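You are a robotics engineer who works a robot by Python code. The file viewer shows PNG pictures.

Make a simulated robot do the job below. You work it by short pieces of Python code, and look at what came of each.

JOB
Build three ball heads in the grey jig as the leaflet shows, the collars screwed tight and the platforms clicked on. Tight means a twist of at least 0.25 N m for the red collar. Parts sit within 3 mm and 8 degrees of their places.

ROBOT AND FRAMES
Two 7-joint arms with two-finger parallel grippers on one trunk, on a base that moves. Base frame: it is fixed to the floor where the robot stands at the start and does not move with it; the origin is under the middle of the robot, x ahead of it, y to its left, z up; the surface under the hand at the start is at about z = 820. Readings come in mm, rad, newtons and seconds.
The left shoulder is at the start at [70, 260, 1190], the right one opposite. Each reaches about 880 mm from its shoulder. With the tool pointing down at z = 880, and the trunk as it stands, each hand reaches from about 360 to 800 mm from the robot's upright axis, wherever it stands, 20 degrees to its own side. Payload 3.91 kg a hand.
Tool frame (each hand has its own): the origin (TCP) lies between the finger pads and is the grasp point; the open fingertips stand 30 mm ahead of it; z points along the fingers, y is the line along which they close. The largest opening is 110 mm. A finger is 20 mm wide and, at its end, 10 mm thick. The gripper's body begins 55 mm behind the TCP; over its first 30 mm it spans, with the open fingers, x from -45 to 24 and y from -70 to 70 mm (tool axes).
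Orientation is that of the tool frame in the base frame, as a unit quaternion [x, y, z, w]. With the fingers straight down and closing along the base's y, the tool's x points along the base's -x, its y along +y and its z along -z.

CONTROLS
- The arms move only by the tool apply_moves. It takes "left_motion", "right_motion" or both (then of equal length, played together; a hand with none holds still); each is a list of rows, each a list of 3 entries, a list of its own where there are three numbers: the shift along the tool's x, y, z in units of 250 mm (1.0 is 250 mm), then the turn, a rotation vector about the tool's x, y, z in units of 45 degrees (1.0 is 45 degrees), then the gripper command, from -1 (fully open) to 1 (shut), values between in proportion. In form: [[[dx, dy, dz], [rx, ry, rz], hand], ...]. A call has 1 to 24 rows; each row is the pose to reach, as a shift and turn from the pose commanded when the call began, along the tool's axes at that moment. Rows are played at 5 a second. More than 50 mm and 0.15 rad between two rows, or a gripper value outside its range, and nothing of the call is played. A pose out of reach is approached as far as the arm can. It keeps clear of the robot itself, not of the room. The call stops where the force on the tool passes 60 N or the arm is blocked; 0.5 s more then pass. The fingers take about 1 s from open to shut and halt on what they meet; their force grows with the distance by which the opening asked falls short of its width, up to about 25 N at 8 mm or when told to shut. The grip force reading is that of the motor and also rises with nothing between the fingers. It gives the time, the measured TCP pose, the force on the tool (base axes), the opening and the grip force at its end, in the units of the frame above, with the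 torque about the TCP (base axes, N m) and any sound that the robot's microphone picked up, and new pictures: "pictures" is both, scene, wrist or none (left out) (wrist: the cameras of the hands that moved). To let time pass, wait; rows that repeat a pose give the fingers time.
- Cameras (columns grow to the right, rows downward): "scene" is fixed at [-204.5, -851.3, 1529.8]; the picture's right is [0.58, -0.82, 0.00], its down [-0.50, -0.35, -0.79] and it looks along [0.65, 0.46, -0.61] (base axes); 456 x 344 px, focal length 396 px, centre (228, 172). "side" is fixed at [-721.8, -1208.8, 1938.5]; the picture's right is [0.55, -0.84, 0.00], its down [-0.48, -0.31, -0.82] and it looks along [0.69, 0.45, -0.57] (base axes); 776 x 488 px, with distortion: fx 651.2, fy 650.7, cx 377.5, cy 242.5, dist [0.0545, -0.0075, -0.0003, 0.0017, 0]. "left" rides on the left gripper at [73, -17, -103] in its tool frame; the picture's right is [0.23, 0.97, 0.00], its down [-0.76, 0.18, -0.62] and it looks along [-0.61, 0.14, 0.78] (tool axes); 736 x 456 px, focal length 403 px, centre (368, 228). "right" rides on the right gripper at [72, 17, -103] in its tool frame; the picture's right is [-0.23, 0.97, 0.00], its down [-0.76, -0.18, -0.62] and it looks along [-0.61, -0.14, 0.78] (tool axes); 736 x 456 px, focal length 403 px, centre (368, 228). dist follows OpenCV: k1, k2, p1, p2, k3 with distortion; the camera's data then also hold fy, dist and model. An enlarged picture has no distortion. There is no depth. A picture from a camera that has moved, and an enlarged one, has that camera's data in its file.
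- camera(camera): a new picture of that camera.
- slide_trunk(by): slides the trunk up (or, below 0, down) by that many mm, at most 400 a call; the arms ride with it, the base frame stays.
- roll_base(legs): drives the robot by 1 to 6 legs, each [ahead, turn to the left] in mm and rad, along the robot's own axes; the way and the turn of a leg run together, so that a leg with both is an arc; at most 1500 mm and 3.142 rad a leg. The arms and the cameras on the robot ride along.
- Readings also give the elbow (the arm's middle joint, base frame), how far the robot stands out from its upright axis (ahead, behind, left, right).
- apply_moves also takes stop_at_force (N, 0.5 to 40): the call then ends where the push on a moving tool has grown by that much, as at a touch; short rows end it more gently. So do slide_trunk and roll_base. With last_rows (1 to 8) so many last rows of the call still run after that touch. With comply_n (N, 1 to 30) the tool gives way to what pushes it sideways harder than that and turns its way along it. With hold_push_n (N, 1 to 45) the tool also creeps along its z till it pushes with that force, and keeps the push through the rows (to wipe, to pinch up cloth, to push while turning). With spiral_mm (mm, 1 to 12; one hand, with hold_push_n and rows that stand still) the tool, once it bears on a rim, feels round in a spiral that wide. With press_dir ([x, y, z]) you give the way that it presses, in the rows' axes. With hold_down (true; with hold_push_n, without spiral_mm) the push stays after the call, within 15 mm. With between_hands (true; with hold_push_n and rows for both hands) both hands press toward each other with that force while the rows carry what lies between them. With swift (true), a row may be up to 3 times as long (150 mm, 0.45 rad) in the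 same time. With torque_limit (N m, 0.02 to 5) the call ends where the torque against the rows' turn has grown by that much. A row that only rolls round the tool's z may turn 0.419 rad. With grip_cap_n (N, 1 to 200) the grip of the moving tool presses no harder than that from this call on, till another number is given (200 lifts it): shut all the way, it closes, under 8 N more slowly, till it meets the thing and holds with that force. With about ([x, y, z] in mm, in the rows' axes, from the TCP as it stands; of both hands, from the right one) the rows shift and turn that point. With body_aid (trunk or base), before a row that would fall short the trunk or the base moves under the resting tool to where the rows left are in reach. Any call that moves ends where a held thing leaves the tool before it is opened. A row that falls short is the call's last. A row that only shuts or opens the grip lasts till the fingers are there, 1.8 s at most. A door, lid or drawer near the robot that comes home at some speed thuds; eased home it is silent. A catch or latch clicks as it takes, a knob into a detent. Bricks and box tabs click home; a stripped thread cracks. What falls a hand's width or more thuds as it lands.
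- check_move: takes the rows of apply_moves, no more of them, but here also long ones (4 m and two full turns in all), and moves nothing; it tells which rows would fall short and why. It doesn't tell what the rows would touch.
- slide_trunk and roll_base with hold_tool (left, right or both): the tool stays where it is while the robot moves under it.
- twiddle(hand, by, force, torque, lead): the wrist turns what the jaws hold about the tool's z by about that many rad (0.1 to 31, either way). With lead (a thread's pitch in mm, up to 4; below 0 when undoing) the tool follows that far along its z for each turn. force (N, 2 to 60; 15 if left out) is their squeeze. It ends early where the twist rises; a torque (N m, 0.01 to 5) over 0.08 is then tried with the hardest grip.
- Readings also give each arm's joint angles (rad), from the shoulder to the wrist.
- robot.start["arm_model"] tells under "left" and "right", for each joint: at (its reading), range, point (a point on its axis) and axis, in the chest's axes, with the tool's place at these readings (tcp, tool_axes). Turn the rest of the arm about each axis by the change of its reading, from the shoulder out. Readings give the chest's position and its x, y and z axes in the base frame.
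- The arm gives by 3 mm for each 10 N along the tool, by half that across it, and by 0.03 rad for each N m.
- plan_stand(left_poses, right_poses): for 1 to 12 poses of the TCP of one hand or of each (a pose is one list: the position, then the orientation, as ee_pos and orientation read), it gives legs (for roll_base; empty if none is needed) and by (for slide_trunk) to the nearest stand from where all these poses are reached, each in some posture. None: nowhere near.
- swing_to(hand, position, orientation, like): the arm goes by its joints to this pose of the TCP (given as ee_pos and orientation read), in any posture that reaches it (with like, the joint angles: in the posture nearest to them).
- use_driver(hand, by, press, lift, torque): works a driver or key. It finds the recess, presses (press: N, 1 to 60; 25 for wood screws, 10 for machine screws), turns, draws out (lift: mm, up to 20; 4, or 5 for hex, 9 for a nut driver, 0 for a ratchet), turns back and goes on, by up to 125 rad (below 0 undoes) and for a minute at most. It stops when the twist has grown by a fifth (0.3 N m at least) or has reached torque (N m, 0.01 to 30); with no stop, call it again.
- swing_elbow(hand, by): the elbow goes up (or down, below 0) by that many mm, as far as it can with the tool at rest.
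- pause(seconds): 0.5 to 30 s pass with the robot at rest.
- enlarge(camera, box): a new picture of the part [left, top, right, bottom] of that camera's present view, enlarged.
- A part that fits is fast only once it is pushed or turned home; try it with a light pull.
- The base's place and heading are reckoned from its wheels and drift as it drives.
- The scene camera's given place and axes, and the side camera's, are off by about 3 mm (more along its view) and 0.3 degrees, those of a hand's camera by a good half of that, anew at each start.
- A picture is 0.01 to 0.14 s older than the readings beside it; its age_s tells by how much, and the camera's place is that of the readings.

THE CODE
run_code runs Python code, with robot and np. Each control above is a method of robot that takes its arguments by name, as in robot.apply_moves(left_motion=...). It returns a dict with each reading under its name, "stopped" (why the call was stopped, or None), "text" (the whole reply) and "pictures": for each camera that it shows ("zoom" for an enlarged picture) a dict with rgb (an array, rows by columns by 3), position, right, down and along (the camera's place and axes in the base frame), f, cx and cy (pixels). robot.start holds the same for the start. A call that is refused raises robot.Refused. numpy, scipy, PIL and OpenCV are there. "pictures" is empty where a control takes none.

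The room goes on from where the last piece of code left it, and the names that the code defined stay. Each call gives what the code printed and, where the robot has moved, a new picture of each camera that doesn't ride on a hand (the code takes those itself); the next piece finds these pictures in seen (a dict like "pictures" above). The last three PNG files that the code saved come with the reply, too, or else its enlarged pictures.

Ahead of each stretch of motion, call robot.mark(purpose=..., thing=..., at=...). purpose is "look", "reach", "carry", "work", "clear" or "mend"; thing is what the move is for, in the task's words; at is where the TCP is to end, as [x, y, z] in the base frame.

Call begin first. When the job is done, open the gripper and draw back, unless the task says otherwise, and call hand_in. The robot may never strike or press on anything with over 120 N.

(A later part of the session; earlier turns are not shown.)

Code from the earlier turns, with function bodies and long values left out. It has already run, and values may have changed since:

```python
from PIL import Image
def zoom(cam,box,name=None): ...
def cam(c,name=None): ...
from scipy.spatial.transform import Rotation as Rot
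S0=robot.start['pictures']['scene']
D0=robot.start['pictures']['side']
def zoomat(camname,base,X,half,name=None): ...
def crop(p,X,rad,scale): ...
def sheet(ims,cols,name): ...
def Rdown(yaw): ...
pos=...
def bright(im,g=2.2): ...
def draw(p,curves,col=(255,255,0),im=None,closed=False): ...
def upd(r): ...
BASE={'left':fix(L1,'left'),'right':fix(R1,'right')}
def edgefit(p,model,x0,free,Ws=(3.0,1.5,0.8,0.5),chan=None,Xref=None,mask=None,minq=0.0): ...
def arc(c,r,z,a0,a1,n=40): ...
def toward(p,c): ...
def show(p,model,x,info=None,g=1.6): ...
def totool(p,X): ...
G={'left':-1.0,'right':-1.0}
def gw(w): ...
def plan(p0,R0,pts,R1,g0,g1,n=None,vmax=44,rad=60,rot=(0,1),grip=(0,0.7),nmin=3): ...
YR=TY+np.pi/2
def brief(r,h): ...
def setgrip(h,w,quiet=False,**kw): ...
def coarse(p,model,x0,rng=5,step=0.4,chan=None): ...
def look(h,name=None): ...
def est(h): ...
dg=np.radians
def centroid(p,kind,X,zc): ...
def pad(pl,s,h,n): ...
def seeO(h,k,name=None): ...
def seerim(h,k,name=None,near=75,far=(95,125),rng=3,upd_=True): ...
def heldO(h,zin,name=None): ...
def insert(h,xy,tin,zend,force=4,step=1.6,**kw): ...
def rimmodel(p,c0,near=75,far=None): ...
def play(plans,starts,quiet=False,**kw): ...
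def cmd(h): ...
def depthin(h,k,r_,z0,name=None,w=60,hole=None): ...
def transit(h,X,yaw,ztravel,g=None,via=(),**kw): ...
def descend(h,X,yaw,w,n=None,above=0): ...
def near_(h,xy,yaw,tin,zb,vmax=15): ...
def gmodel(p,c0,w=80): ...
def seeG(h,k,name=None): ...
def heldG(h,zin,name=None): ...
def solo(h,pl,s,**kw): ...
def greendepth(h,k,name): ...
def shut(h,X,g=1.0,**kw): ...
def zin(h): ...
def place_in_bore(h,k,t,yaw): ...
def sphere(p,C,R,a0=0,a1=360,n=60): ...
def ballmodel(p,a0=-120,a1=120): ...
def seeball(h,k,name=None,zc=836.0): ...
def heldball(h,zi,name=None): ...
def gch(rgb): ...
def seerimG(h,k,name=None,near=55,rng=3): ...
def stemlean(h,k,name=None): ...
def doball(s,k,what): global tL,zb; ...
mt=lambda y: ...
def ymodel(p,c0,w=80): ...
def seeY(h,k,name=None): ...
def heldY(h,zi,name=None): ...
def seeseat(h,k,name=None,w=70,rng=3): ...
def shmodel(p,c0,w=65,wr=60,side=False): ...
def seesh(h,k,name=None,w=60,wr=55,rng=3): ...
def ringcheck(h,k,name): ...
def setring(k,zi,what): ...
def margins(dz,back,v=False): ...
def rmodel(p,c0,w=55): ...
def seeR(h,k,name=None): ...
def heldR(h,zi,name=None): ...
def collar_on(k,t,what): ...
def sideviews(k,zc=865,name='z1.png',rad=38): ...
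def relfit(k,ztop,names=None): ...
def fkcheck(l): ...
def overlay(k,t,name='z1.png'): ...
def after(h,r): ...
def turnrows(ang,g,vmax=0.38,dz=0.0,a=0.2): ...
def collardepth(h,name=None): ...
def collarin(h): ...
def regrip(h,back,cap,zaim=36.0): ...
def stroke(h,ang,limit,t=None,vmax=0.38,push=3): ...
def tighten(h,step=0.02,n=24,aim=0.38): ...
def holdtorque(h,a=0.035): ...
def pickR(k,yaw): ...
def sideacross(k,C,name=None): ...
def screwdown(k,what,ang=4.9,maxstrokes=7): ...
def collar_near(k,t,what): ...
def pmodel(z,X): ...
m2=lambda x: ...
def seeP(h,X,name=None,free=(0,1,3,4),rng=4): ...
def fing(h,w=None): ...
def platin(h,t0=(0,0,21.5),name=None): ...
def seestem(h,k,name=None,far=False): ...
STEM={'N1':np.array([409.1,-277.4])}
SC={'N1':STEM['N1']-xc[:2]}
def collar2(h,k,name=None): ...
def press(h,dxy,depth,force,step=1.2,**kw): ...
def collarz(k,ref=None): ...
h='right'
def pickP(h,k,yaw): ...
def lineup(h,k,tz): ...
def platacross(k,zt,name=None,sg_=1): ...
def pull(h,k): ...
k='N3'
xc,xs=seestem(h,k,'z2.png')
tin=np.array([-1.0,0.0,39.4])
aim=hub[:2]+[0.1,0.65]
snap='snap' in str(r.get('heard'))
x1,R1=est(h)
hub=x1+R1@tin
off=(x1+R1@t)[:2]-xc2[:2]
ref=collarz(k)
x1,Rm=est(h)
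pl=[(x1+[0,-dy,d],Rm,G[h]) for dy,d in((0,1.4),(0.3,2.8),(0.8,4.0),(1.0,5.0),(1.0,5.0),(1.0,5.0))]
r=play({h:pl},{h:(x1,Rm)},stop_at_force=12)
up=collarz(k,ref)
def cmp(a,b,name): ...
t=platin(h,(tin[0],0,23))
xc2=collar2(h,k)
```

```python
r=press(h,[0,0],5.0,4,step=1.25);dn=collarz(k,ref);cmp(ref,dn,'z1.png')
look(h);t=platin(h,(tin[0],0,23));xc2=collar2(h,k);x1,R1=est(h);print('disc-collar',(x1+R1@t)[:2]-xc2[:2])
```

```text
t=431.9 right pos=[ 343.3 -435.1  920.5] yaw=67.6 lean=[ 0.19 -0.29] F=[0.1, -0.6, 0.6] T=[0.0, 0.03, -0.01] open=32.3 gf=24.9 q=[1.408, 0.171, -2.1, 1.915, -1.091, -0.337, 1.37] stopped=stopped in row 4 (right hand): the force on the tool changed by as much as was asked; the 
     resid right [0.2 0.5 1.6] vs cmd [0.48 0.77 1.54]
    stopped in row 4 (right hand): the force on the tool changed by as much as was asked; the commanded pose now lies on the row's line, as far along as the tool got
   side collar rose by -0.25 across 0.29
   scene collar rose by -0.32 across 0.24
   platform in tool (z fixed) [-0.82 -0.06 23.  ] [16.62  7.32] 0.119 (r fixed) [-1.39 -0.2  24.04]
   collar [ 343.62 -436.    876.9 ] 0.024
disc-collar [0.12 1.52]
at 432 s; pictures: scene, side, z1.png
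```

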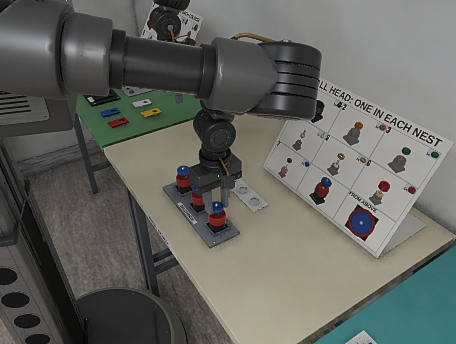

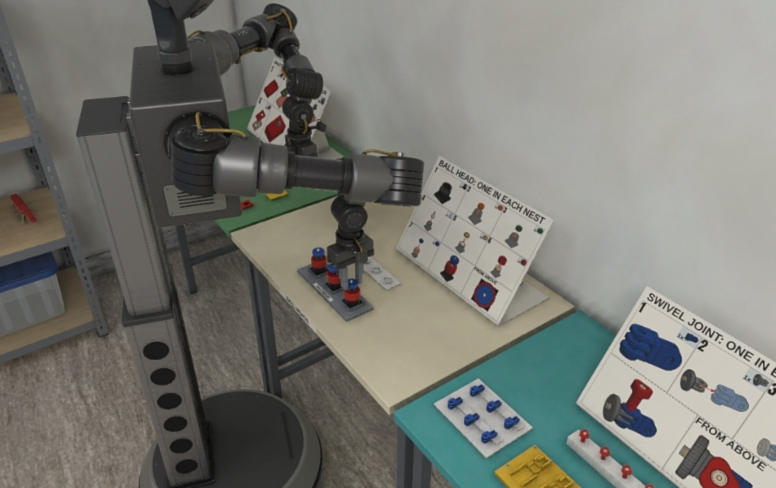

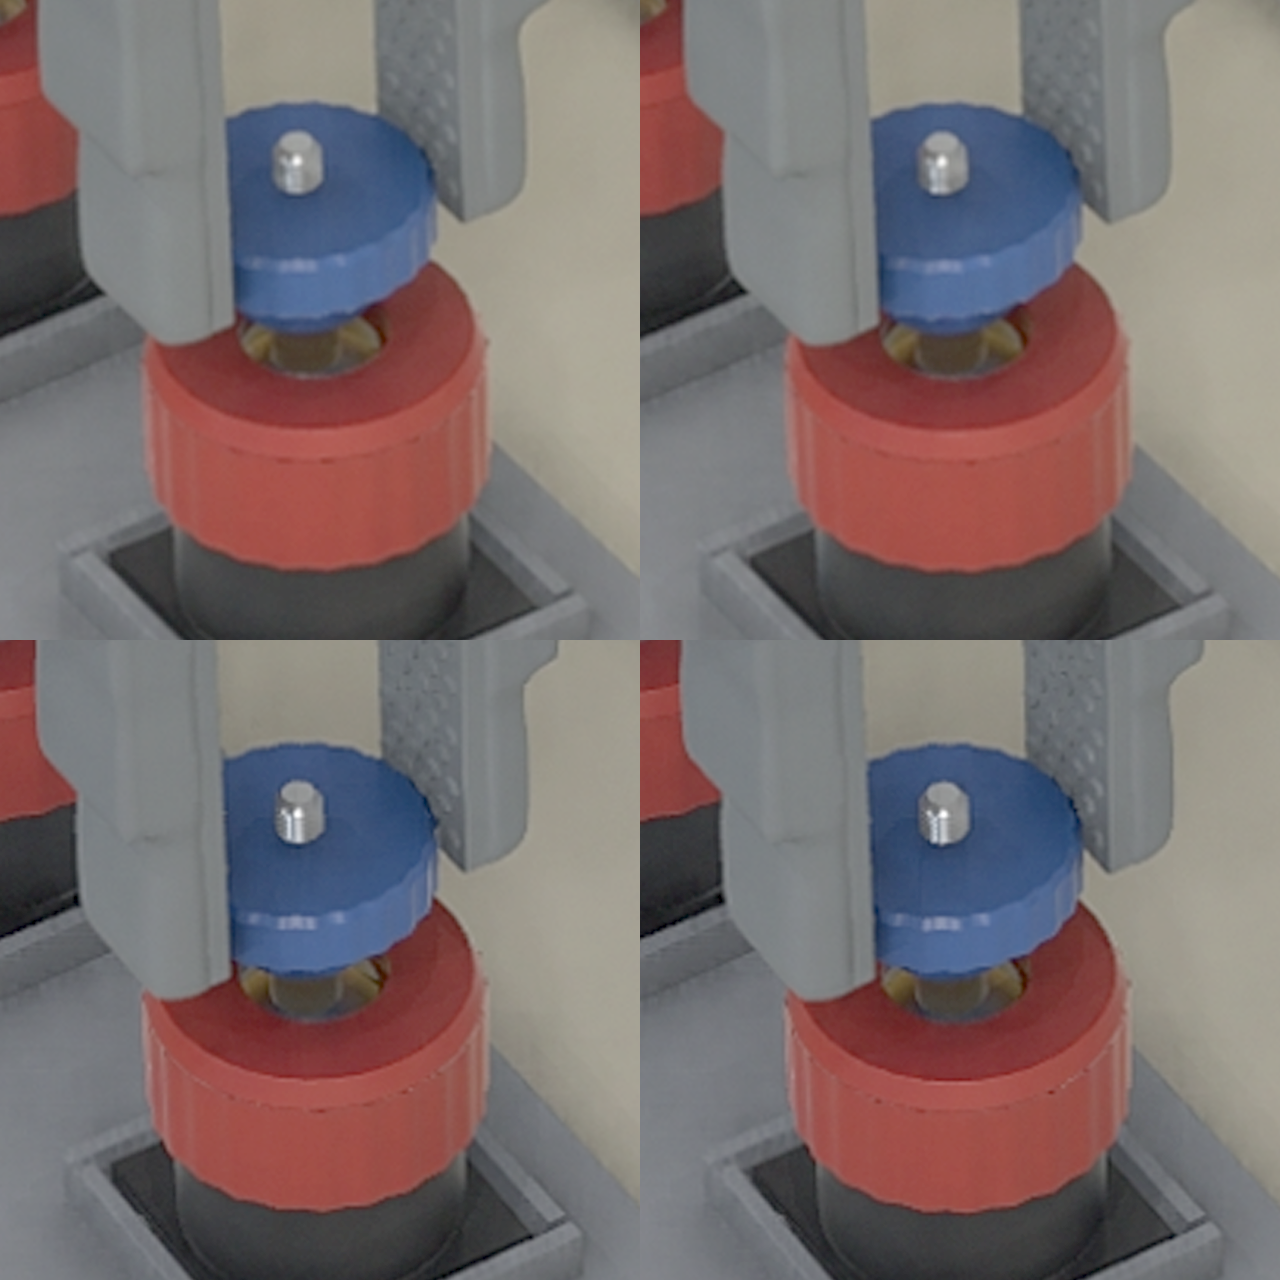

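```python
x1,Rm=est(h);B=np.r_[xc2[:2],862.]
pl=[]
for f in(0.35,0.7,1.0,1.0):
    Q=Rot.from_rotvec([dg(2.3)*f,0,0]).as_matrix();pl.append((B+Q@(x1-B)-[0,0,0.3*f],Q@Rm,G[h]))
robot.mark(purpose='work',thing='blue platform',at=list(pl[-1][0]))
r=play({h:pl},{h:(x1,Rm)},stop_at_force=6)
d2=collarz(k,ref);cmp(dn,d2,'z1.png')
look(h);t=platin(h,(tin[0],0,23));xc2=collar2(h,k);x1,R1=est(h);print('disc-collar',(x1+R1@t)[:2]-xc2[:2])
```

```text
t=432.9 right pos=[ 344.6 -438.4  921.6] yaw=67.6 lean=[0.09 2.13] F=[0.2, -0.4, 0.8] T=[-0.02, 0.02, -0.02] open=32.3 gf=25.0 q=[1.405, 0.206, -2.087, 1.906, -1.059, -0.309, 1.318] stopped=
     resid right [ 1.3  -0.95  1.41] vs cmd [ 1.68 -0.33  1.41]
   side collar rose by -0.25 across 0.27
   scene collar rose by -0.33 across 0.25
   platform in tool (z fixed) [-0.96 -0.05 23.  ] [16.89  6.92] 0.153 (r fixed) [-0.67  0.01 22.46]
   collar [ 344.71 -436.23  876.9 ] 0.029
disc-collar [ 0.34 -0.45]
at 433 s; pictures: scene, side, z1.png
```

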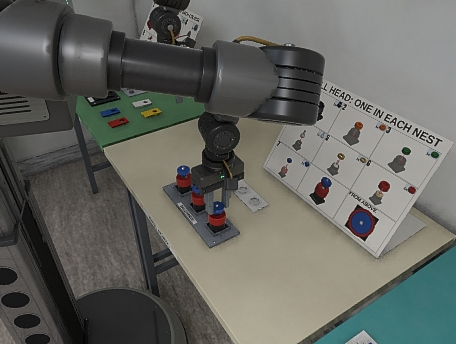

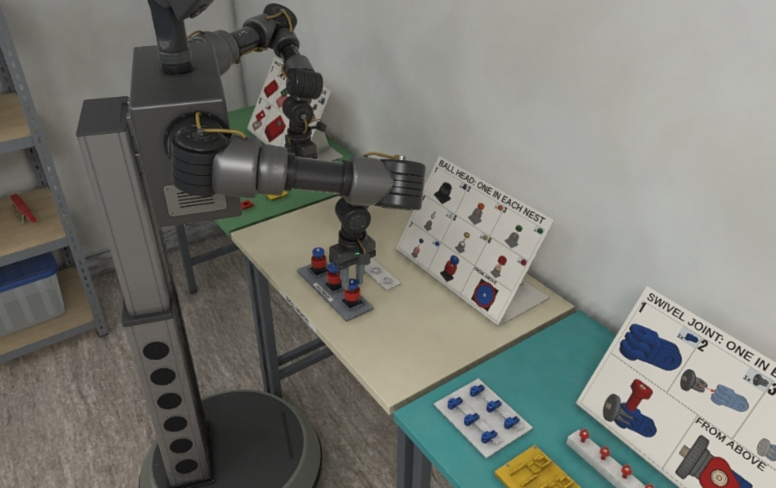

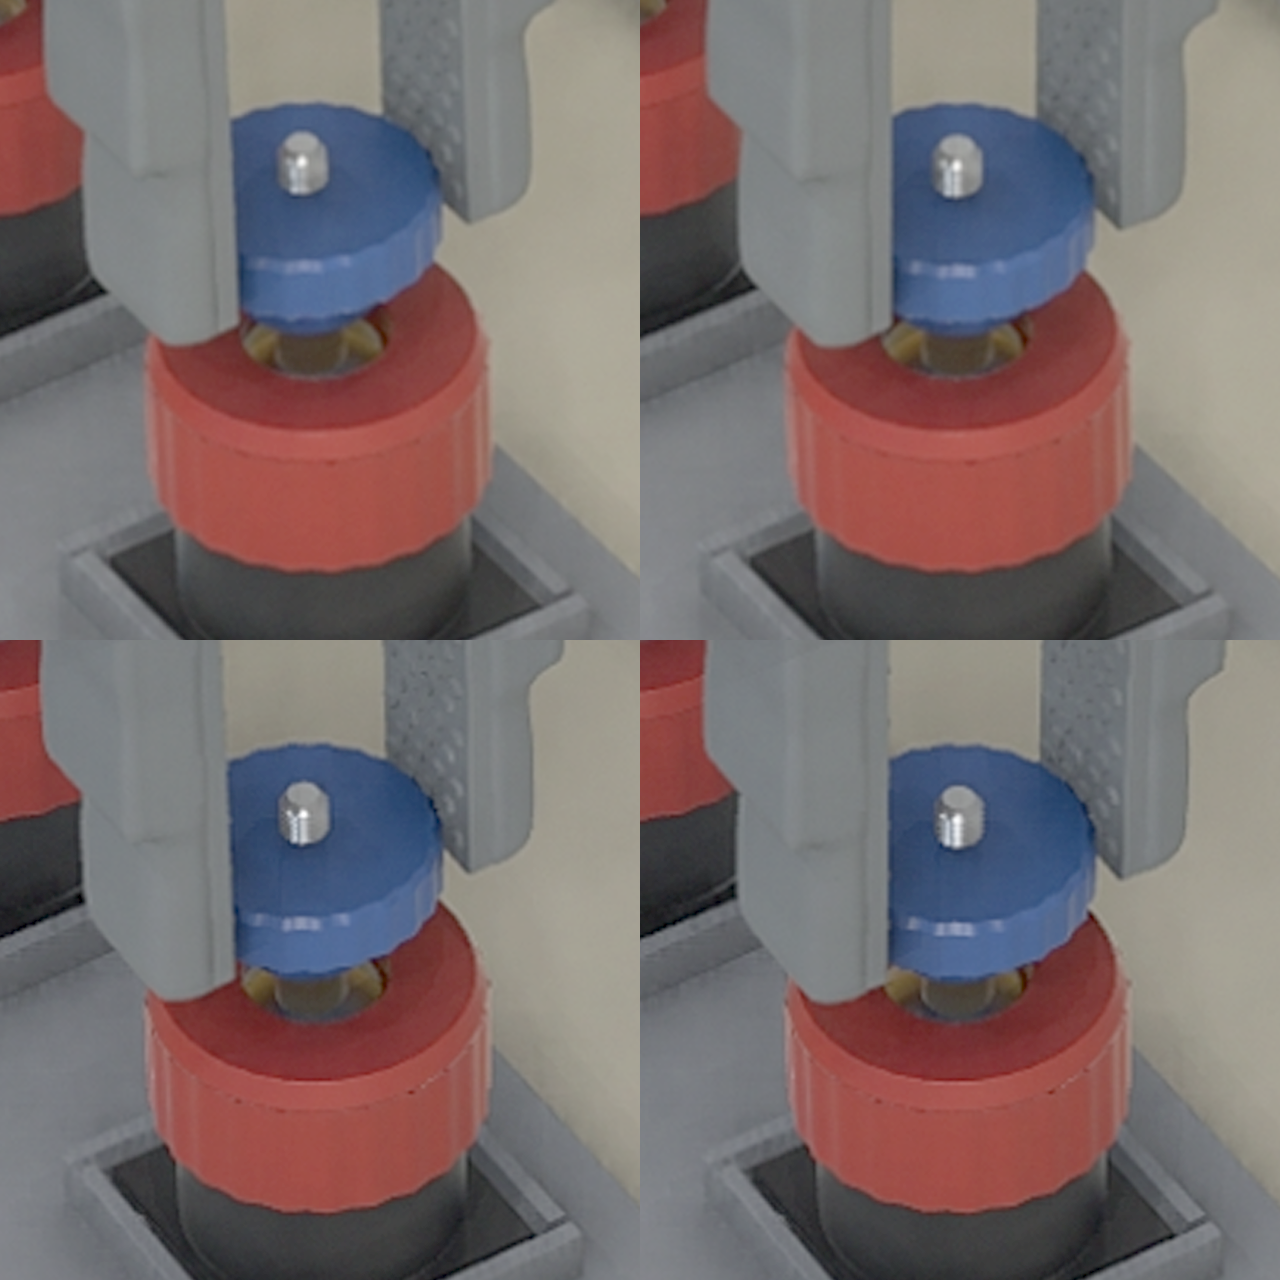

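```python
robot.mark(purpose='clear',thing='blue platform',at=[290,-600,1040])
r=setgrip(h,56)
x0,R0=cmd(h)
pl=plan(x0,R0,[np.r_[x0[:2],1000],[290,-600,1040]],Rdown(YR),G[h],gw(80),vmax=36,rad=40,rot=(0.3,0.9),grip=(0.3,0.9))
r=solo(h,pl,(x0,R0))
ims=[]
for c_,b_,hf in(('side',D0,40),('scene',S0,28)):
    for k in('N1','N2','N3'):
        zs=zoomat(c_,b_,(*pos[k],866),hf);ims.append(bright(crop(zs,(*pos[k],866),52,5)['rgb'],1.6))
sheet(ims,3,'z1.png')
zl=zoom('side',[395,150,560,325],'z2.png')
```

```text
t=433.7 right pos=[ 342.1 -439.1  921.2] yaw=67.6 lean=[0.09 2.13] F=[-0.04, -0.1, 0.22] T=[0.02, -0.02, 0.04] open=56.0 gf=0.1 q=[1.405, 0.208, -2.087, 1.908, -1.058, -0.309, 1.316] stopped=
check: 10 rows; every row is in reach ; min hand gap 428
t=436.1 right pos=[ 289.5 -599.7 1038.6] yaw=67.6 lean=[-0.03  0.25] F=[-0.8, -0.7, -0.2] T=[0.0, -0.03, 0.04] open=80.2 gf=0.1 q=[1.702, 0.63, -2.059, 2.026, -1.152, -0.073, 1.019] stopped=
     resid right [-0.5  0.3 -1.4] vs cmd [-0.5  0.3 -1.4]
at 436 s; pictures: scene, side, z1.png, z2.png
```

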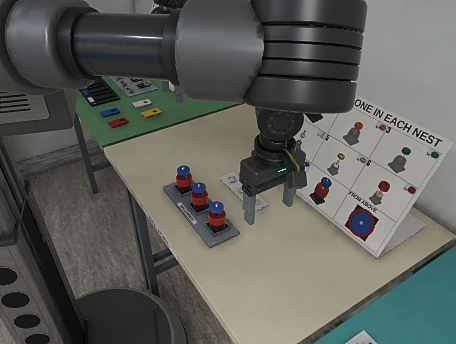

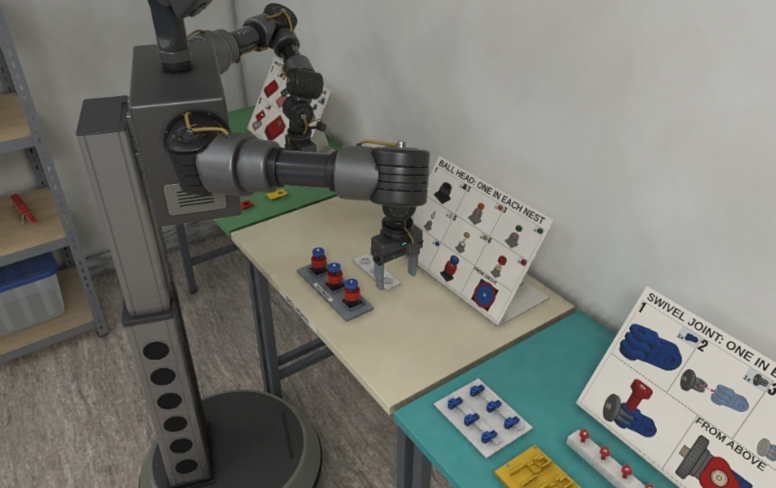

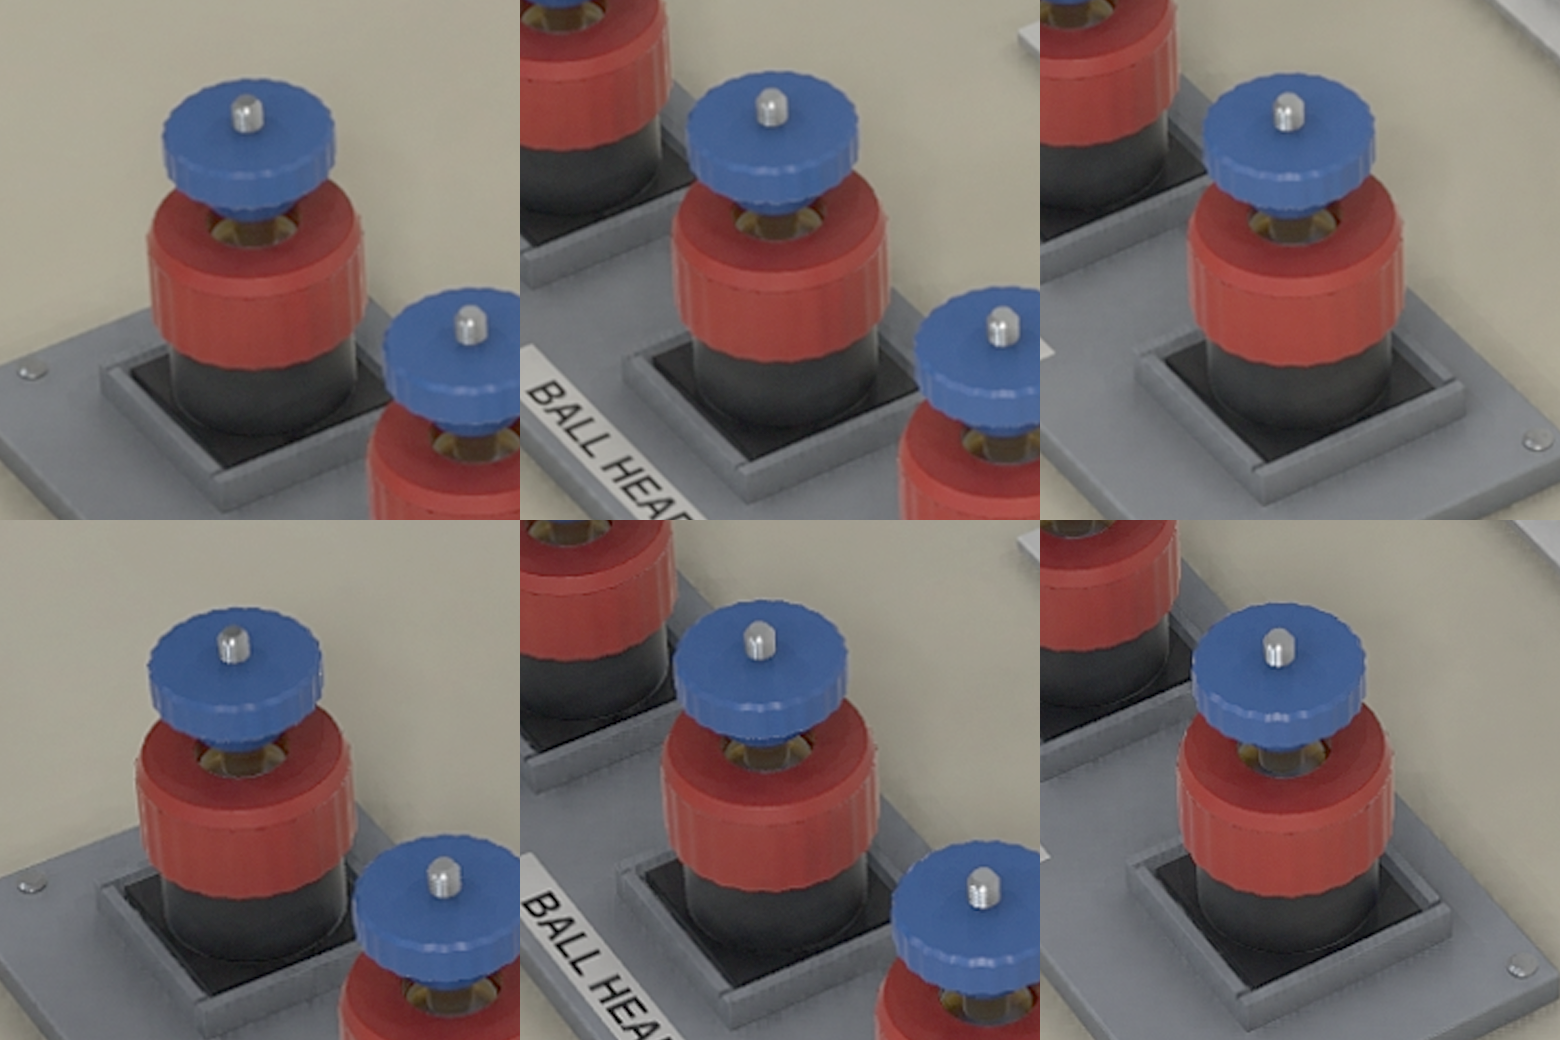

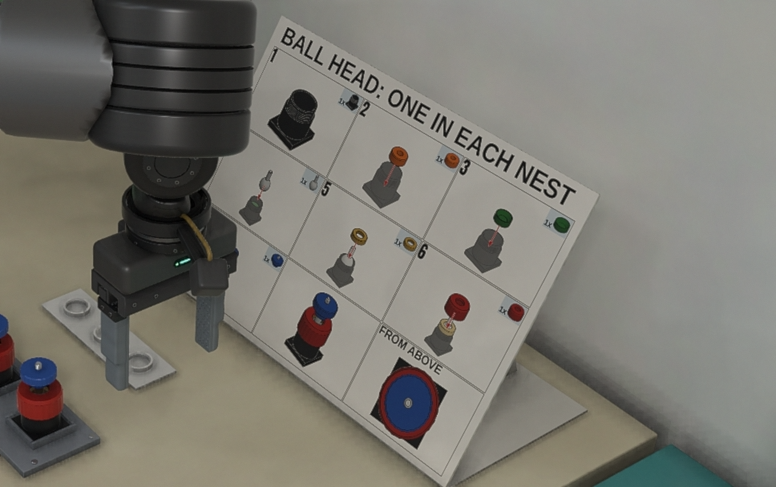

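```python
def final():
    ims=[]
    for k in('N1','N2','N3'):
        c=np.array(pos[k]);s=k
        for c_,b_,hf,bias in(('side',D0,40,(3.0,2.6)),('scene',S0,28,(-0.2,3.0))):
            z=crop(zoomat(c_,b_,(*c,880),hf),(*c,882),40,6);a=toward(z,c);e1=np.array([np.cos(a),np.sin(a)]);e2=np.array([-np.sin(a),np.cos(a)])
            mc=lambda x:[(arc(x[:2],9.22,x[2],a-dg(80),a+dg(80),40),0),(arc(x[:2],19.72,x[2],a-dg(110),a+dg(110),80),0)]
            xc=coarse(z,mc,[*(c+bias),876.9],rng=5,step=0.3);xc,i2=edgefit(z,mc,xc,[0,1],Ws=(.7,.5))
            md=lambda x:[(arc(x[:2],16.85,x[2],a+dg(95),a+dg(265),80),0),(arc(x[:2],16.85,x[2]-7,a-dg(80),a+dg(80),80),0)]
            xd=coarse(z,md,[*xc[:2],897.5],rng=4,step=0.3);xd,i3=edgefit(z,md,xd,[0,1],Ws=(.9,.7))
            d=xd[:2]-xc[:2];s+=f' | {c_}: collar {np.round(xc[:2]-bias,1)} disc across {d@e2:.2f} along {d@e1:.2f}'
            if c_=='side': ims.append(draw(z,[q for q,_ in md(xd)],im=show(z,mc,xc,None,1.5)))
        print(s)
    Image.fromarray(np.hstack(ims)).save('z1.png')
final()
r=upd(robot.pause(seconds=3));print(r.get('heard'),r['left_ee_pos'],r['left_opening'],r['right_ee_pos'],r['right_opening'])
final()
d=cam('side');Image.fromarray(np.vstack([D0['rgb'].astype(np.uint8),d['rgb'].astype(np.uint8)])).save('z2.png')
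```

```text
N1 | side: collar [ 405.5 -279.7] disc across 0.10 along -1.99 | scene: collar [ 405.7 -280. ] disc across 0.09 along -1.79
N2 | side: collar [ 373.5 -358.5] disc across -0.55 along -1.89 | scene: collar [ 373.7 -358.5] disc across -0.50 along -1.76
N3 | side: collar [ 341.1 -437.3] disc across -0.81 along -2.18 | scene: collar [ 341.5 -437.1] disc across -0.74 along -1.94
None [591.2, -89.3, 1009.0] 79.8 [289.7, -599.7, 1038.5] 80.2
N1 | side: collar [ 405.5 -279.8] disc across 0.09 along -1.98 | scene: collar [ 405.7 -280. ] disc across 0.08 along -1.76
N2 | side: collar [ 373.4 -358.5] disc across -0.47 along -1.92 | scene: collar [ 373.8 -358.5] disc across -0.52 along -1.74
N3 | side: collar [ 341.1 -437.3] disc across -0.83 along -2.17 | scene: collar [ 341.5 -437.1] disc across -0.73 along -1.94
at 439 s; pictures: scene, side, z1.png, z2.png
```

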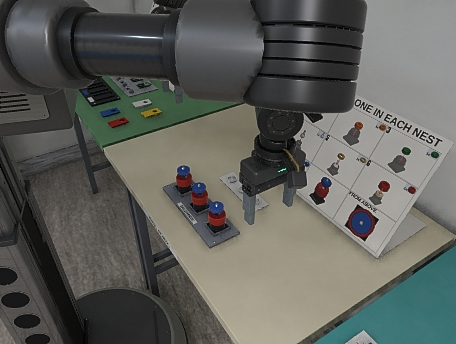

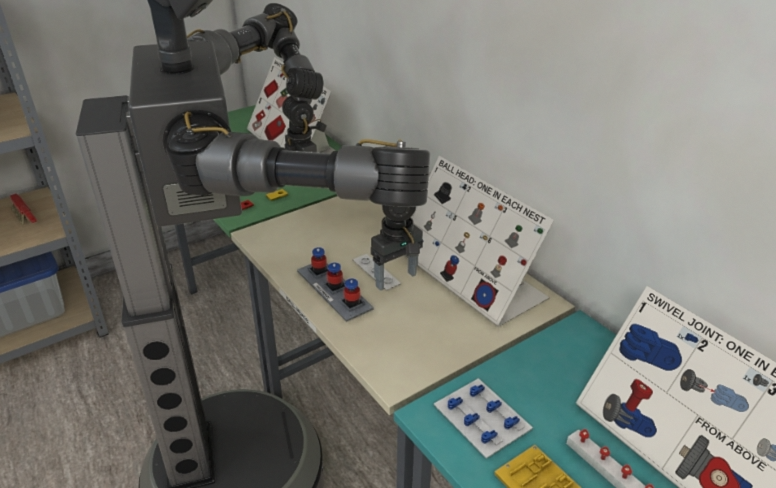

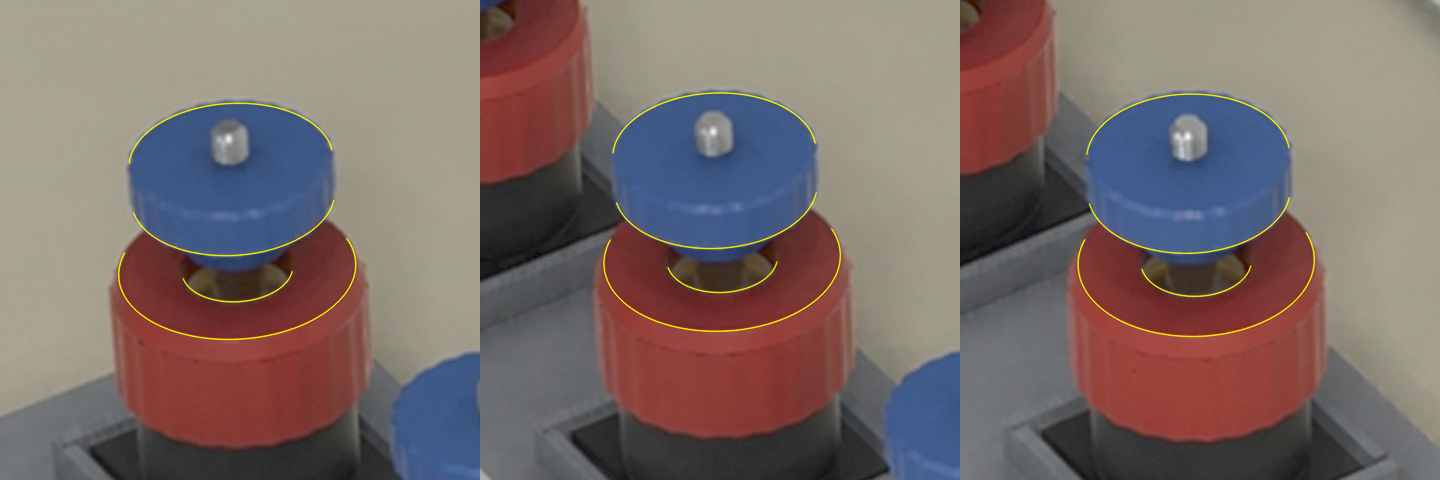

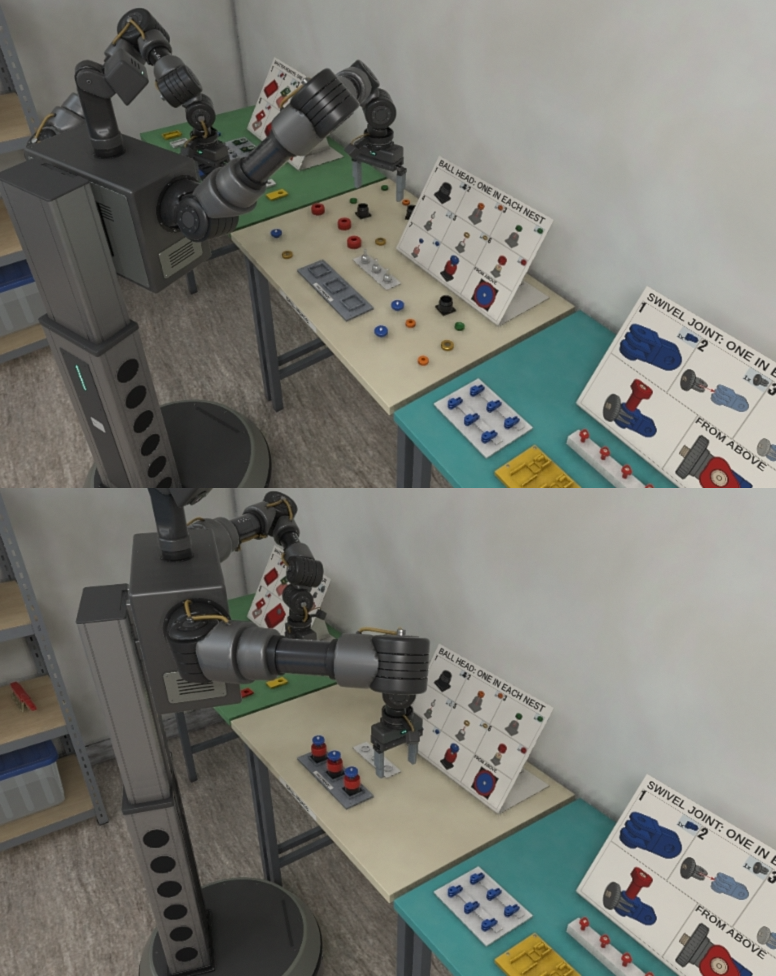

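Request:
hand_in()

```text
Handed in.
```

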